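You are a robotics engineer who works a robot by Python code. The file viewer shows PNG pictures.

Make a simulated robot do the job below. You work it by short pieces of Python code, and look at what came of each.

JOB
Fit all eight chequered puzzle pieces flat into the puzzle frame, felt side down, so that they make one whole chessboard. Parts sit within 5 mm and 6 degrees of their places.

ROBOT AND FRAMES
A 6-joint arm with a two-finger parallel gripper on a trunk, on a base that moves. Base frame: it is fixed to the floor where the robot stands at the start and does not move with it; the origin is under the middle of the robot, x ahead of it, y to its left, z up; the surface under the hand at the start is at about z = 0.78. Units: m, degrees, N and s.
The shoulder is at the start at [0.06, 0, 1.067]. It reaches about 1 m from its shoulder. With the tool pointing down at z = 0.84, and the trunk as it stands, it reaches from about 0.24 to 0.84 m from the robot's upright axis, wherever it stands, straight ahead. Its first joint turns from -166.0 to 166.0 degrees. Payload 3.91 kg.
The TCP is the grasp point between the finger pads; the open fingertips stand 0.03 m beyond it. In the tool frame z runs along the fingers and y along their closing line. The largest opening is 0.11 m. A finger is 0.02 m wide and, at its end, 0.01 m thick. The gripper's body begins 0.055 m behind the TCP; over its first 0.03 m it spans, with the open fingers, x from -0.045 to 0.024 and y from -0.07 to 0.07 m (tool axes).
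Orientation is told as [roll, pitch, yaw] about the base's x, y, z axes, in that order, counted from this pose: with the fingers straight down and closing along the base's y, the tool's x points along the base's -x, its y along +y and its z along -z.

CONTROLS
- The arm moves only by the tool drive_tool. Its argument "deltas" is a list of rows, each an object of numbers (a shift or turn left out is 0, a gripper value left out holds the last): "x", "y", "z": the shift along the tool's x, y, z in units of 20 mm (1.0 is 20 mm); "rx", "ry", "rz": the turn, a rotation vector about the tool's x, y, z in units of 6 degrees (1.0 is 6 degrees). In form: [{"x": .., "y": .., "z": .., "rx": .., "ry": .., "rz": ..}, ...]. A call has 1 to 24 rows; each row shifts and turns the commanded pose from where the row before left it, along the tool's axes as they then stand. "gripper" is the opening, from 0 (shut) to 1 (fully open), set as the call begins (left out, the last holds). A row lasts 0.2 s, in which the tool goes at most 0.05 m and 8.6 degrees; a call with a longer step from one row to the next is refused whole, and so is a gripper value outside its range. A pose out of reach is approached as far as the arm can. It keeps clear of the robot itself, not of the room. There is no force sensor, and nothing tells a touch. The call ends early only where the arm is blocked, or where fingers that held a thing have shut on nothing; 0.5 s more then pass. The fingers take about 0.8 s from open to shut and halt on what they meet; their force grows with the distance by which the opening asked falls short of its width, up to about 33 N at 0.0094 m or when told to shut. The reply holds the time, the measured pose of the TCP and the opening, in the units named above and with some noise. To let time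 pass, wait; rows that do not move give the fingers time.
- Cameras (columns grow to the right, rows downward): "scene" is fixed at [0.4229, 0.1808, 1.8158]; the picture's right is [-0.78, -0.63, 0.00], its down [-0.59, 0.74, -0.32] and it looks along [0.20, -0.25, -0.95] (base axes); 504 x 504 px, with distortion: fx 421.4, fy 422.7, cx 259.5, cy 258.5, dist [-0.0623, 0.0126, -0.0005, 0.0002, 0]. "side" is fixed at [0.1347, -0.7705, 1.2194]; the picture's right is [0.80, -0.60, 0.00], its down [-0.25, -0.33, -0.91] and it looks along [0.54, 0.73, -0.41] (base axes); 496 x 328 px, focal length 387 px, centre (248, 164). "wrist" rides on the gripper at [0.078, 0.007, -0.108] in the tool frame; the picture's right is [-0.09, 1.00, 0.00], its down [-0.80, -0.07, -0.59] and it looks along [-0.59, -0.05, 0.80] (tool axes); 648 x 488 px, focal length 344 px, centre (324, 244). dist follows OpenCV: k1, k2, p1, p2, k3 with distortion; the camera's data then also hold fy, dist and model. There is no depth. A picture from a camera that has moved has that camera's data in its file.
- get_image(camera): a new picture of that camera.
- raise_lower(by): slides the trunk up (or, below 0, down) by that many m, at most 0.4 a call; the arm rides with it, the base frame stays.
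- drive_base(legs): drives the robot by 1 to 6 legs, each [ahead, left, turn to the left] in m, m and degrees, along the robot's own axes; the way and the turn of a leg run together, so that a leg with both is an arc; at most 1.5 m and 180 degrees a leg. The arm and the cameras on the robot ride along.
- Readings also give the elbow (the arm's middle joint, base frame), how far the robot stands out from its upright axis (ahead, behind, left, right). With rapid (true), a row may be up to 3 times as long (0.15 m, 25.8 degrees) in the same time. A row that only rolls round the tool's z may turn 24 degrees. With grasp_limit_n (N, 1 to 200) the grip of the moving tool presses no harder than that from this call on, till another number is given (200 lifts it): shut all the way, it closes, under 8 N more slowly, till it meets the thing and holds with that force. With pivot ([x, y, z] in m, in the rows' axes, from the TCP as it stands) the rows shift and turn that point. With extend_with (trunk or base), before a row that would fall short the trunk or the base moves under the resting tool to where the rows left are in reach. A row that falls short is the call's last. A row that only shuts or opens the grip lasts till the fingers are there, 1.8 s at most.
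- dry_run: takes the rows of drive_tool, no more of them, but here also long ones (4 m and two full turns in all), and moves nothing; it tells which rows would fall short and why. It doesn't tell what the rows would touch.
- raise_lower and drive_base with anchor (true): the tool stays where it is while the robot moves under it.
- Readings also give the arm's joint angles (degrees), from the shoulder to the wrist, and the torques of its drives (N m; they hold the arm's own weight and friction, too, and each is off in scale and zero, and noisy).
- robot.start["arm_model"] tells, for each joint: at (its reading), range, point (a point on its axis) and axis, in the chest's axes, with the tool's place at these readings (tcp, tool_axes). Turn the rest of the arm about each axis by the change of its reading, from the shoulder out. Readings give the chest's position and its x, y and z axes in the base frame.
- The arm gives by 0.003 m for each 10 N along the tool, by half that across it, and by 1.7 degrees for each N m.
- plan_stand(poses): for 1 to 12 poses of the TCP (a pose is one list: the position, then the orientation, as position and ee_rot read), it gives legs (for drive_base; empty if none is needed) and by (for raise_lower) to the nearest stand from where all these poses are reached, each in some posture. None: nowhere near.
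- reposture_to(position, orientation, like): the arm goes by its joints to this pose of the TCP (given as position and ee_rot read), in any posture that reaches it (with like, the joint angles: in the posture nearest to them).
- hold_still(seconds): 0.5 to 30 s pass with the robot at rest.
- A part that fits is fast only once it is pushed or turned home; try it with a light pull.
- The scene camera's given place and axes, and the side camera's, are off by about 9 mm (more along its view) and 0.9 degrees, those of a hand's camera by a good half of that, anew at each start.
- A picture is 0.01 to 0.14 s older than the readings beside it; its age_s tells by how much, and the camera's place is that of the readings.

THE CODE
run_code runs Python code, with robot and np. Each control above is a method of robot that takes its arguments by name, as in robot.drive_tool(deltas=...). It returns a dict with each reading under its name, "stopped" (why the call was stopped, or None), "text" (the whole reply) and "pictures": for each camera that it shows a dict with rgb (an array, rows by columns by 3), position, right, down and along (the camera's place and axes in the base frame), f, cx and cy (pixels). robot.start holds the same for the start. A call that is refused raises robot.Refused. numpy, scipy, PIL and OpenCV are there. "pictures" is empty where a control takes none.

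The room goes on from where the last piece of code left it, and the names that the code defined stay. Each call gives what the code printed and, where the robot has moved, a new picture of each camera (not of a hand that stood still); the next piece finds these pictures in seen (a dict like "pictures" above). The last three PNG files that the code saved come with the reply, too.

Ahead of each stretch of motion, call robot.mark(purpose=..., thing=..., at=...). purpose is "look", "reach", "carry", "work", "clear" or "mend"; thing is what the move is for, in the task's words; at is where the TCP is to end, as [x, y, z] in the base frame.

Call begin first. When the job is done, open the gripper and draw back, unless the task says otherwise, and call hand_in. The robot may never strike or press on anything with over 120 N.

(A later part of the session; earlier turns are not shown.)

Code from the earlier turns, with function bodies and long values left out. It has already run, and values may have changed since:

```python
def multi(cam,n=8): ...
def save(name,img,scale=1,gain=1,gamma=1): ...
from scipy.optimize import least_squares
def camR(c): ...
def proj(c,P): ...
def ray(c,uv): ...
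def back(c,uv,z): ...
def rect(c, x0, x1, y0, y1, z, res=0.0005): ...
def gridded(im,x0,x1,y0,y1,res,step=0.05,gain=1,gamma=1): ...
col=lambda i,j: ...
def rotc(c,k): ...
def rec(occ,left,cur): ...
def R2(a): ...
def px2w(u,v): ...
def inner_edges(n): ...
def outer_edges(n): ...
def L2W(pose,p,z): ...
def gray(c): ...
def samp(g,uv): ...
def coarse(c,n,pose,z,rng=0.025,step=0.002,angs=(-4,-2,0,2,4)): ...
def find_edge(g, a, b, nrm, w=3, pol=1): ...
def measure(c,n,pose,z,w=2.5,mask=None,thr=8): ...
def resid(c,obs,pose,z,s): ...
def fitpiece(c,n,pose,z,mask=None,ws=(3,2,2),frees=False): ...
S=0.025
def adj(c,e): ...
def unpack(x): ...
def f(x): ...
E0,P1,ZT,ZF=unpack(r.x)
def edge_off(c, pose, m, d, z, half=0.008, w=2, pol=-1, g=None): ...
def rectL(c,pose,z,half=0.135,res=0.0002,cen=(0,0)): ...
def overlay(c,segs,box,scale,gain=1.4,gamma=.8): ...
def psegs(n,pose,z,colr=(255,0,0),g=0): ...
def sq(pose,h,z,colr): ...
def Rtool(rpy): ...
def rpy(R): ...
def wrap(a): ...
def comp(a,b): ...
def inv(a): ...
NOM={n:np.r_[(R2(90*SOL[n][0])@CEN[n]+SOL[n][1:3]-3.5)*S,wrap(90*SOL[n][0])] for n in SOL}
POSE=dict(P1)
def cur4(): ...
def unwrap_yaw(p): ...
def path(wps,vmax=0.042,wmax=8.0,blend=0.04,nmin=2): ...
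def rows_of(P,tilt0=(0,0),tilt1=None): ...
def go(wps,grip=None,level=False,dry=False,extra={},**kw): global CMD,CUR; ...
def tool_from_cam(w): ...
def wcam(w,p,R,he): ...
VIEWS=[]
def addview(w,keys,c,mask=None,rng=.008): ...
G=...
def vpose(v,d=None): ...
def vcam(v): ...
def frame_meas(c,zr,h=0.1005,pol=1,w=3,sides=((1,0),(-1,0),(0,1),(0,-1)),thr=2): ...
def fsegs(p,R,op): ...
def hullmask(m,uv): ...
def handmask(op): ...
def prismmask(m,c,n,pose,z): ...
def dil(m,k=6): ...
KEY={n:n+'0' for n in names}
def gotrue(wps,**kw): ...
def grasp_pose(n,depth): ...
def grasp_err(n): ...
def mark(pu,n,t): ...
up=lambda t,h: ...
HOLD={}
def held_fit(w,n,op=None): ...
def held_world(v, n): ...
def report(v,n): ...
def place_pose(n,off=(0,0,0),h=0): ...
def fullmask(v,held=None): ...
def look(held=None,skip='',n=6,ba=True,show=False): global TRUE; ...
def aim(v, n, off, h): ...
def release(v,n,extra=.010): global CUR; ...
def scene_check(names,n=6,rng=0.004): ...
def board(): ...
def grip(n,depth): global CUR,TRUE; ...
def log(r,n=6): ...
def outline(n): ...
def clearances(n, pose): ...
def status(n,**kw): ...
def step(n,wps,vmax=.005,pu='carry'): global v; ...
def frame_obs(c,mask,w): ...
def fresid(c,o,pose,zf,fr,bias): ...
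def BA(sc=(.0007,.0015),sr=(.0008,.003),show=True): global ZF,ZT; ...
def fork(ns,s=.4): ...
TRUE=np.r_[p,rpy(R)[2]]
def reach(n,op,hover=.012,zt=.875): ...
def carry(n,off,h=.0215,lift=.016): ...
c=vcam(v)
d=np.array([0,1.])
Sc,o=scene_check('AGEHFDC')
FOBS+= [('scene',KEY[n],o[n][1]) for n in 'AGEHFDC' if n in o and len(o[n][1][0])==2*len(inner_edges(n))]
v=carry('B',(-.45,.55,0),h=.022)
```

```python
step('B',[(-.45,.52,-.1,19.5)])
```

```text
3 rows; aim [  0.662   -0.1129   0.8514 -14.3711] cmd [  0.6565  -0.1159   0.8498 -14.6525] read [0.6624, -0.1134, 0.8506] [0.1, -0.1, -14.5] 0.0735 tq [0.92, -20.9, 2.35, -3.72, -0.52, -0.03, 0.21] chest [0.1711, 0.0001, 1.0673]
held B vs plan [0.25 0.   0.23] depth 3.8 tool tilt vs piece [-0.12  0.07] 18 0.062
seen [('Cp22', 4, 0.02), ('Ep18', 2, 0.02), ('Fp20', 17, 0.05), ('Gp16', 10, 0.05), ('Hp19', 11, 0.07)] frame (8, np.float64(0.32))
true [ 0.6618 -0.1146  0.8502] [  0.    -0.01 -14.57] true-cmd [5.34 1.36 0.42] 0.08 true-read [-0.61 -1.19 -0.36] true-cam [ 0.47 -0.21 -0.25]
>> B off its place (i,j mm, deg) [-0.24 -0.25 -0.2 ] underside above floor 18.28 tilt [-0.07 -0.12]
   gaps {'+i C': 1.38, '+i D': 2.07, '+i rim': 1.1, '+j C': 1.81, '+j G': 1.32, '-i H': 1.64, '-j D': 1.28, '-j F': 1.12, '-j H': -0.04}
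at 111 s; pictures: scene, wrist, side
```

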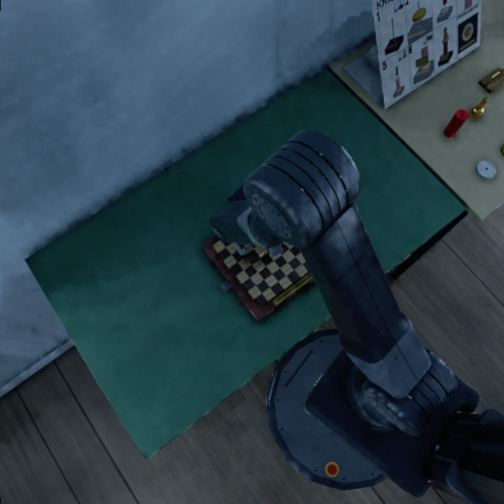

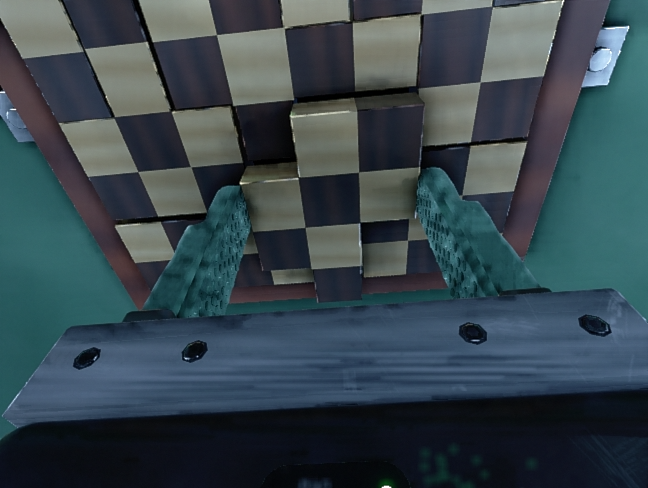

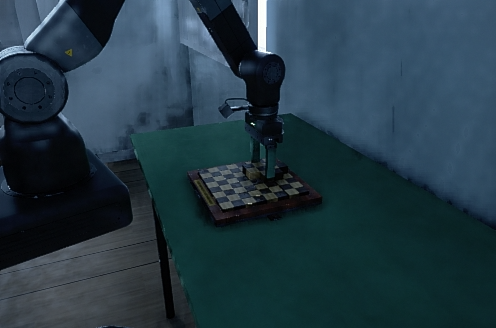

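```python
T=[aim(v,'B',(-.4,.55,-.2),18.28),aim(v,'B',(-.4,.55,-.2),16.8)]; mark('carry','B',T[-1])
gotrue(T,vmax=.001,blend=.0002); v=status('B')
```

```text
5 rows; aim [  0.6624  -0.1126   0.8491 -14.5048] cmd [  0.6565  -0.1151   0.8483 -14.6573] read [0.6617, -0.1139, 0.8491] [0.1, -0.1, -14.5] 0.0735 tq [0.73, -21.2, 2.34, -3.66, -0.45, -0.08, 0.23] chest [0.1711, 0.0001, 1.0673]
held B vs plan [0.25 0.01 0.22] depth 3.79 tool tilt vs piece [-0.13  0.06] 18 0.063
seen [('Cp22', 4, 0.02), ('Ep18', 2, 0.01), ('Fp20', 17, 0.06), ('Gp16', 9, 0.03), ('Hp19', 11, 0.06)] frame (7, np.float64(0.58))
true [ 0.6614 -0.1145  0.849 ] [  0.02  -0.02 -14.57] true-cmd [4.87 0.67 0.67] 0.09 true-read [-0.33 -0.56 -0.08] true-cam [0.36 1.77 0.31]
>> B off its place (i,j mm, deg) [-0.67 -0.22 -0.18] underside above floor 17.06 tilt [-0.09 -0.15]
   gaps {'+i C': 1.82, '+i D': 2.5, '+i rim': 1.53, '+j C': 1.77, '+j G': 1.3, '-i H': 1.22, '-j D': 1.34, '-j F': 1.16, '-j H': 0.0}
at 112 s; pictures: scene, wrist, side
```

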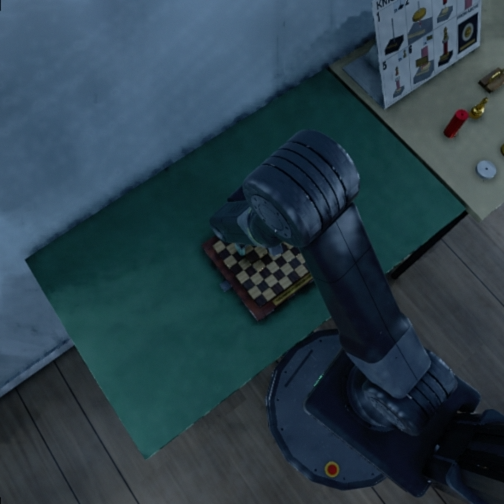

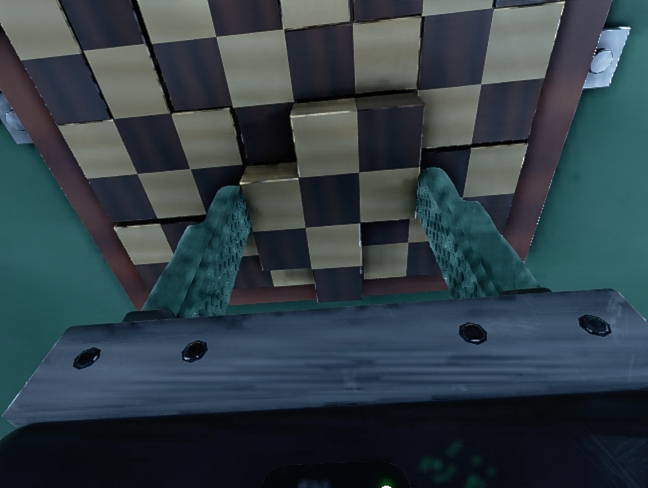

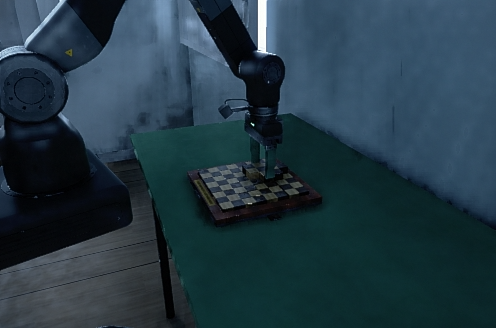

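```python
fork('HG')
T=[aim(v,'B',(-.6,.45,-.18),17.06),aim(v,'B',(-.6,.45,-.18),15.0)]; mark('carry','B',T[-1])
gotrue(T,vmax=.0012,blend=.0002); v=status('B')
```

```text
5 rows; aim [  0.6619  -0.1133   0.847  -14.4993] cmd [  0.6567  -0.1145   0.8463 -14.6566] read [0.6619, -0.1138, 0.8466] [0.1, -0.1, -14.4] 0.0735 tq [1.04, -21.1, 1.81, -3.19, -0.5, -0.03, 0.17] chest [0.1711, 0.0002, 1.0673]
held B vs plan [0.24 0.   0.22] depth 3.77 tool tilt vs piece [-0.12  0.07] 18 0.063
seen [('Cp22', 4, 0.03), ('Ep18', 2, 0.02), ('Fp20', 17, 0.04), ('Gp24', 9, 0.03), ('Hp23', 12, 0.06)] frame (8, np.float64(0.41))
true [ 0.6609 -0.1131  0.8474] [  0.     0.01 -14.56] true-cmd [4.12 1.43 1.08] 0.1 true-read [-1.04  0.73  0.77] true-cam [0.64 1.03 0.1 ]
>> B off its place (i,j mm, deg) [-1.53  1.02 -0.17] underside above floor 15.4 tilt [-0.06 -0.12]
   gaps {'+i C': 2.7, '+i D': 3.37, '+i rim': 2.4, '+j C': 0.54, '+j G': 0.26, '-i H': 0.36, '-j D': 2.58, '-j F': 2.4, '-j H': 1.24}
at 113 s; pictures: scene, wrist, side
```

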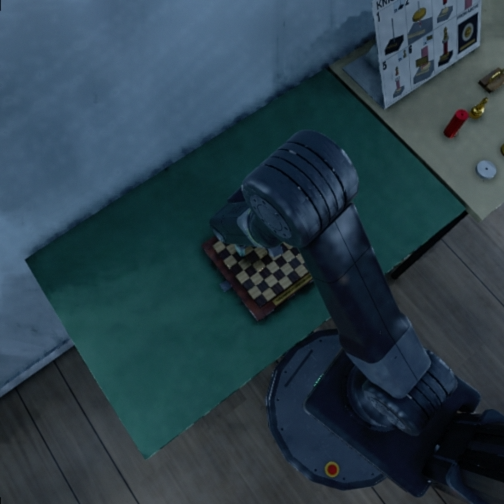

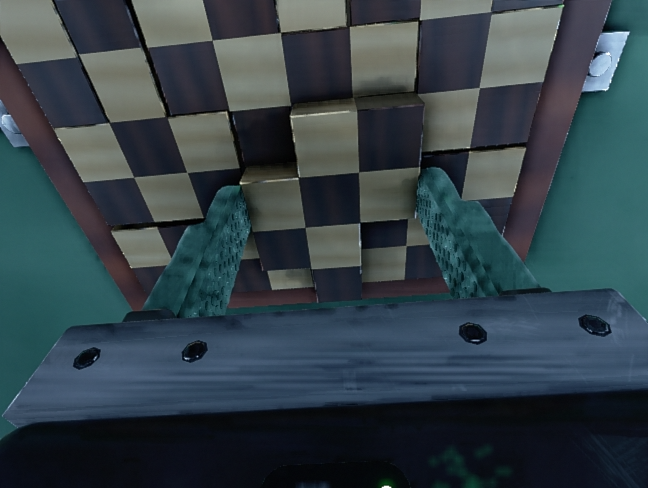

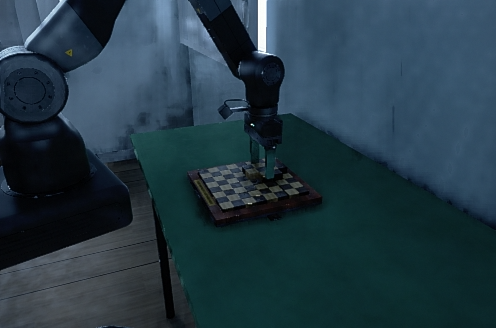

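```python
step('B',[(-1.1,.7,-.17,4.7)],vmax=.004)
```

```text
5 rows; aim [  0.6622  -0.1142   0.8359 -14.399 ] cmd [  0.6571  -0.1149   0.8356 -14.6556] read [0.6617, -0.1144, 0.8361] [0.1, -0.1, -14.5] 0.0735 tq [0.84, -20.96, 2.43, -3.2, -0.43, -0.03, 0.17] chest [0.1711, 0.0001, 1.0673]
held B vs plan [ 0.24 -0.    0.22] depth 3.78 tool tilt vs piece [-0.12  0.07] 18 0.064
seen [('Cp22', 4, 0.04), ('Fp20', 16, 0.05), ('Gp24', 9, 0.05), ('Hp23', 10, 0.05)] frame (7, np.float64(0.81))
true [ 0.6612 -0.1136  0.8364] [  0.01  -0.   -14.56] true-cmd [4.15 1.29 0.86] 0.09 true-read [-0.47  0.77  0.34] true-cam [-0.19 -0.8  -0.45]
>> B off its place (i,j mm, deg) [-1.04  0.58 -0.17] underside above floor 4.48 tilt [-0.07 -0.13]
   gaps {'+i C': 2.2, '+i D': 2.88, '+i rim': 1.9, '+j C': 0.98, '+j G': 0.71, '-i H': 0.85, '-j D': 2.13, '-j F': 1.96, '-j H': 0.79}
at 114 s; pictures: scene, wrist, side
```

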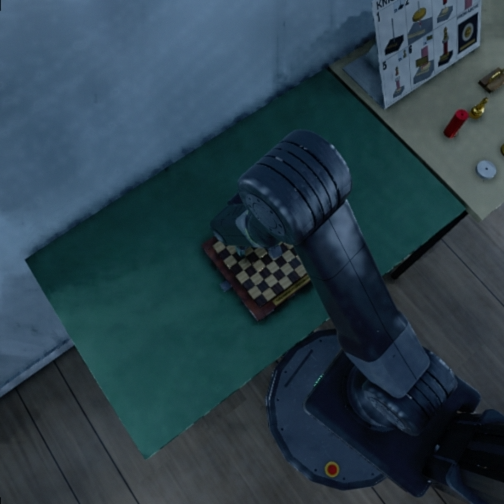

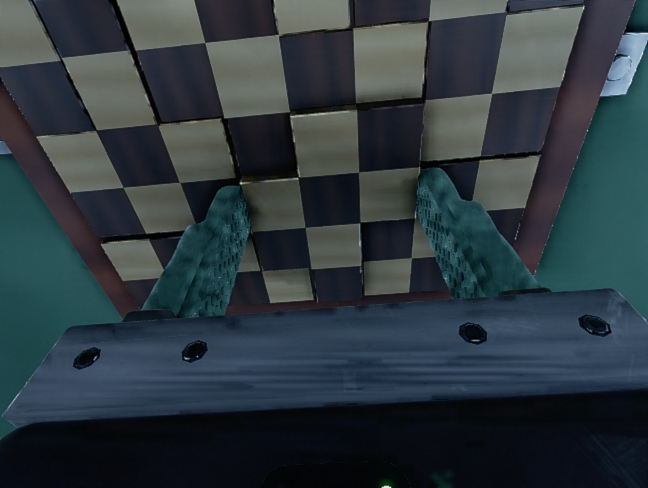

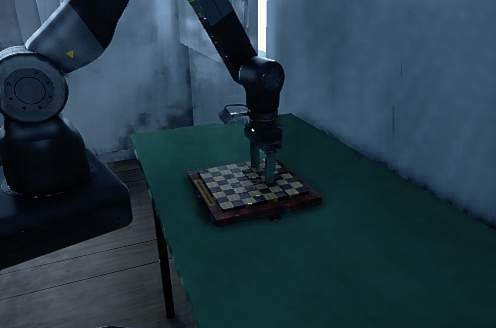

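```python
release(v,'B',extra=.008)
v=look(skip='B')
def fit6(c,n,mask=None,ws=(6,3,2),bias=None):
    x=np.r_[POSE[n],ZF]; bias=G['he'][6] if bias is None else bias
    for ww in ws:
        o=measure(c,n,x[:3],x[3],ww,mask)
        r=least_squares(lambda x:resid(c,o,x[:3],x[3],S)-bias,x,x_scale=[1e-3,1e-3,1,1e-3],loss='soft_l1',f_scale=.2); x=r.x
    b=comp(inv(POSE['#']),x[:3]); print(n,'off',np.round(np.r_[(b[:2]-NOM[n][:2])*1e3,wrap(b[2]-NOM[n][2])],2),'height',round((x[3]-ZF)*1e3,2),len(o[0]),round(float(np.std(r.fun)),2))
fit6(vcam(v),'B',v['mask']); fit6(vcam(v),'F',v['mask'])
```

```text
[0.6617, -0.1148, 0.836] 0.0816 None
seen [('Cp22', 6, 0.11), ('Dp21', 2, 0.11), ('Fp20', 16, 0.15), ('Gp24', 10, 0.06), ('Hp23', 12, 0.09)] frame (6, np.float64(0.92))
true [ 0.6613 -0.114   0.8362] [  0.06   0.1  -14.61] true-cmd [4.26 0.91 0.57] 0.05 true-read [-0.37  0.79  0.15] true-cam [-0.15 -0.9  -0.55]
B off [-0.38  0.91  0.32] height -0.21 18 0.05
F off [-1.34 -0.82 -0.12] height -0.28 15 0.06
at 115 s; pictures: scene, wrist, side
```

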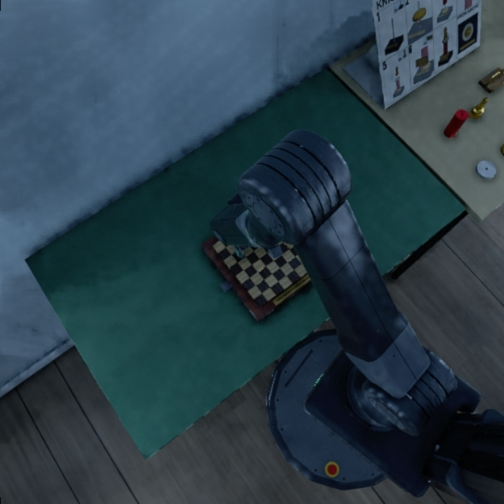

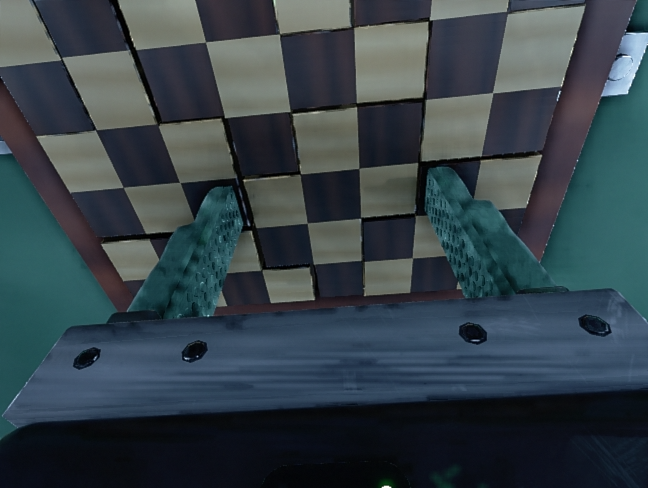

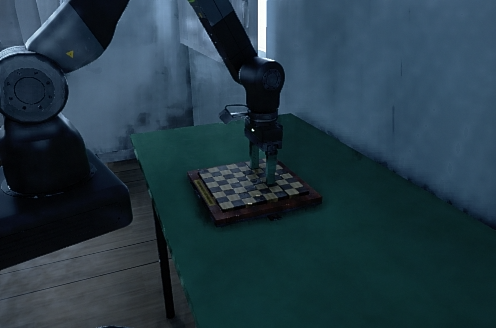

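```python
t=np.array([0.57,-0.22,1.03,-14.6]); mark('clear','finished chessboard',t)
gotrue([up(TRUE,.08),t],blend=.035)
VIEWS.pop(); fork('ABCDEFGH',1.0)
v=look(); board()
for n in 'ABCDEFGH':
    try: fit6(vcam(v),n,v['mask'],ws=(3,2))
    except Exception as e: print(n,'hidden')
print('side'); D9=adj(multi('side',10),G['side'])
for n in 'ABCDEFGH#':
    o=measure(D9,n,POSE[n],ZF,1.5); r=least_squares(lambda z:resid(D9,o,POSE[n],z[0],S)-G['side'][6],[ZF]); print(n,'height',round((r.x[0]-ZF)*1e3,2),len(o[0]))
Sc,o=scene_check('ABCDEFGH')
save('w.png',rectL(vcam(v),POSE['#'],ZF,res=.0003),1,1.3,.8); save('d.png',D9['rgb'][150:232,180:330],8,1.8,.7)
```

```text
9 rows; aim [  0.5704  -0.2208   1.0298 -14.4922] cmd [  0.5657  -0.2209   1.0294 -14.6478] read [0.5709, -0.2195, 1.0309] [0.0, 0.0, -14.4] 0.0816 tq [0.19, -14.42, 1.93, -6.57, -0.88, 0.12, 0.3] chest [0.17, -0.0008, 1.0671]
seen [('Ap26', 7, 0.03), ('Bp27', 14, 0.03), ('Cp28', 16, 0.03), ('Dp29', 16, 0.07), ('Ep30', 14, 0.05), ('Fp31', 18, 0.08), ('Gp32', 12, 0.02), ('Hp33', 14, 0.03), ('#0', 3, 0.01)] frame (8, np.float64(0.56))
true [ 0.5704 -0.2199  1.03  ] [  0.11  -0.06 -14.56] true-cmd [4.65 0.96 0.58] 0.08 true-read [-0.51 -0.45 -0.89] true-cam [0.6  1.01 0.01]
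  placed A [-0.67 -0.13  0.25]
  placed B [-0.56  0.75  0.37]
  placed C [0.45 0.85 0.1 ]
  placed D [ 0.97 -1.06 -0.  ]
  placed E [-0.83 -0.62  0.01]
  placed F [-1.51 -1.01 -0.1 ]
  placed G [-0.7   0.46  0.12]
  placed H [-1.3   0.59 -0.12]
A off [-0.75 -0.33  0.32] height 0.51 8 0.03
B off [-0.5   0.8   0.38] height -0.13 14 0.03
C off [0.24 0.62 0.1 ] height 0.41 16 0.02
D off [ 0.83 -1.1  -0.01] height 0.27 16 0.07
E off [-0.8  -0.59  0.03] height -0.26 14 0.04
F off [-1.6  -1.05 -0.1 ] height 0.3 18 0.08
G off [-0.63  0.6   0.13] height -0.25 12 0.02
H off [-1.3   0.59 -0.12] height -0.0 14 0.02
side
A height 0.06 16
B height 0.03 18
C height 0.04 20
D height 0.09 16
E height 0.06 18
F height 0.2 18
G height 0.29 12
H height 0.08 14
# height 0.13 10
A scene diff mm/deg [ 0.04  0.04 -0.09] 16/16 0.04
B scene diff mm/deg [ 0.16  0.1  -0.01] 18/18 0.03
C scene diff mm/deg [0.07 0.05 0.02] 20/20 0.04
D scene diff mm/deg [0.12 0.14 0.01] 16/16 0.04
E scene diff mm/deg [ 0.07 -0.1   0.04] 18/18 0.04
F scene diff mm/deg [ 0.1   0.15 -0.01] 18/18 0.04
G scene diff mm/deg [ 0.07 -0.   -0.15] 12/12 0.03
H scene diff mm/deg [0.13 0.03 0.22] 14/14 0.04
at 117 s; pictures: scene, wrist, side, w.png, d.png
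```

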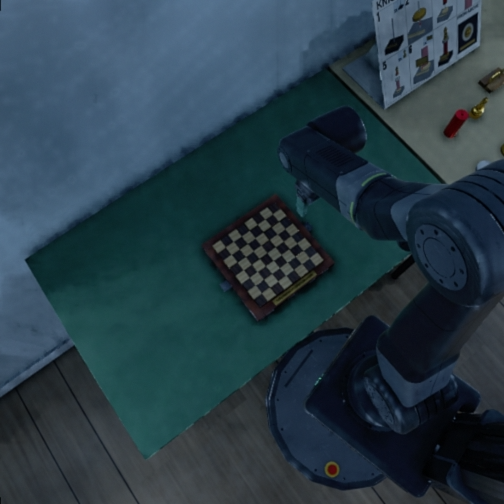

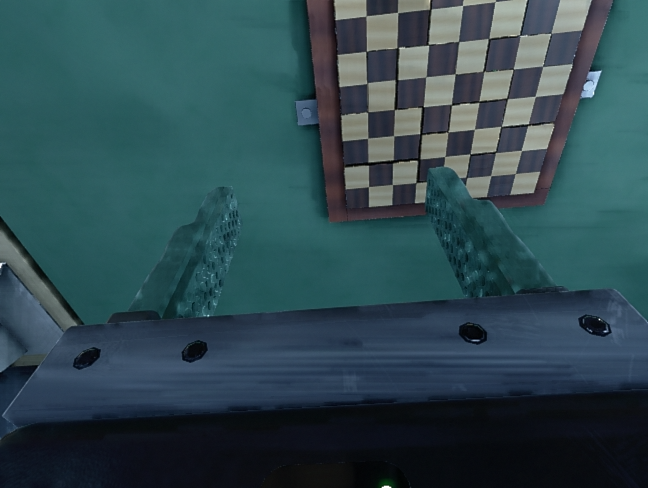

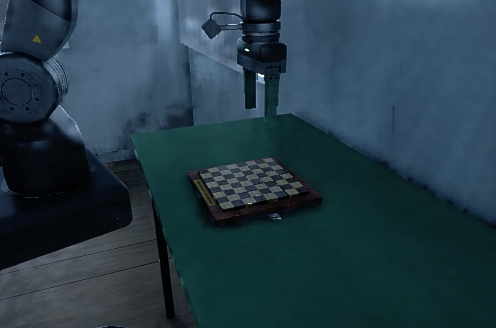

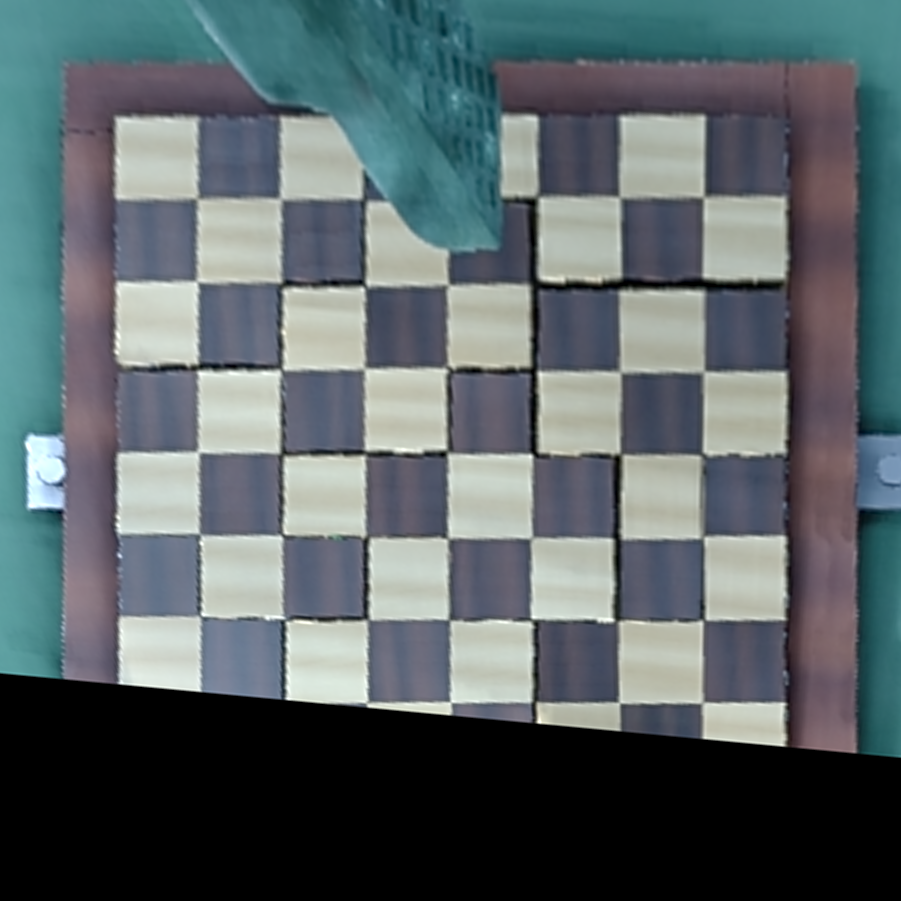

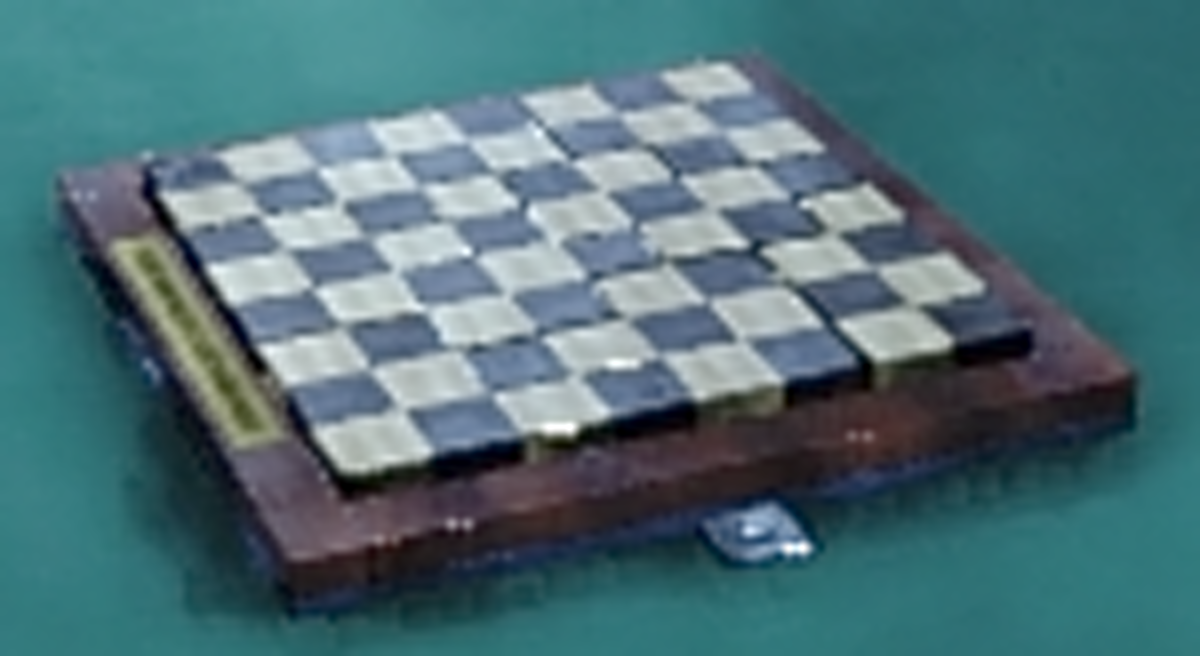

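Request:
hand_in()

```text
Handed in.
```

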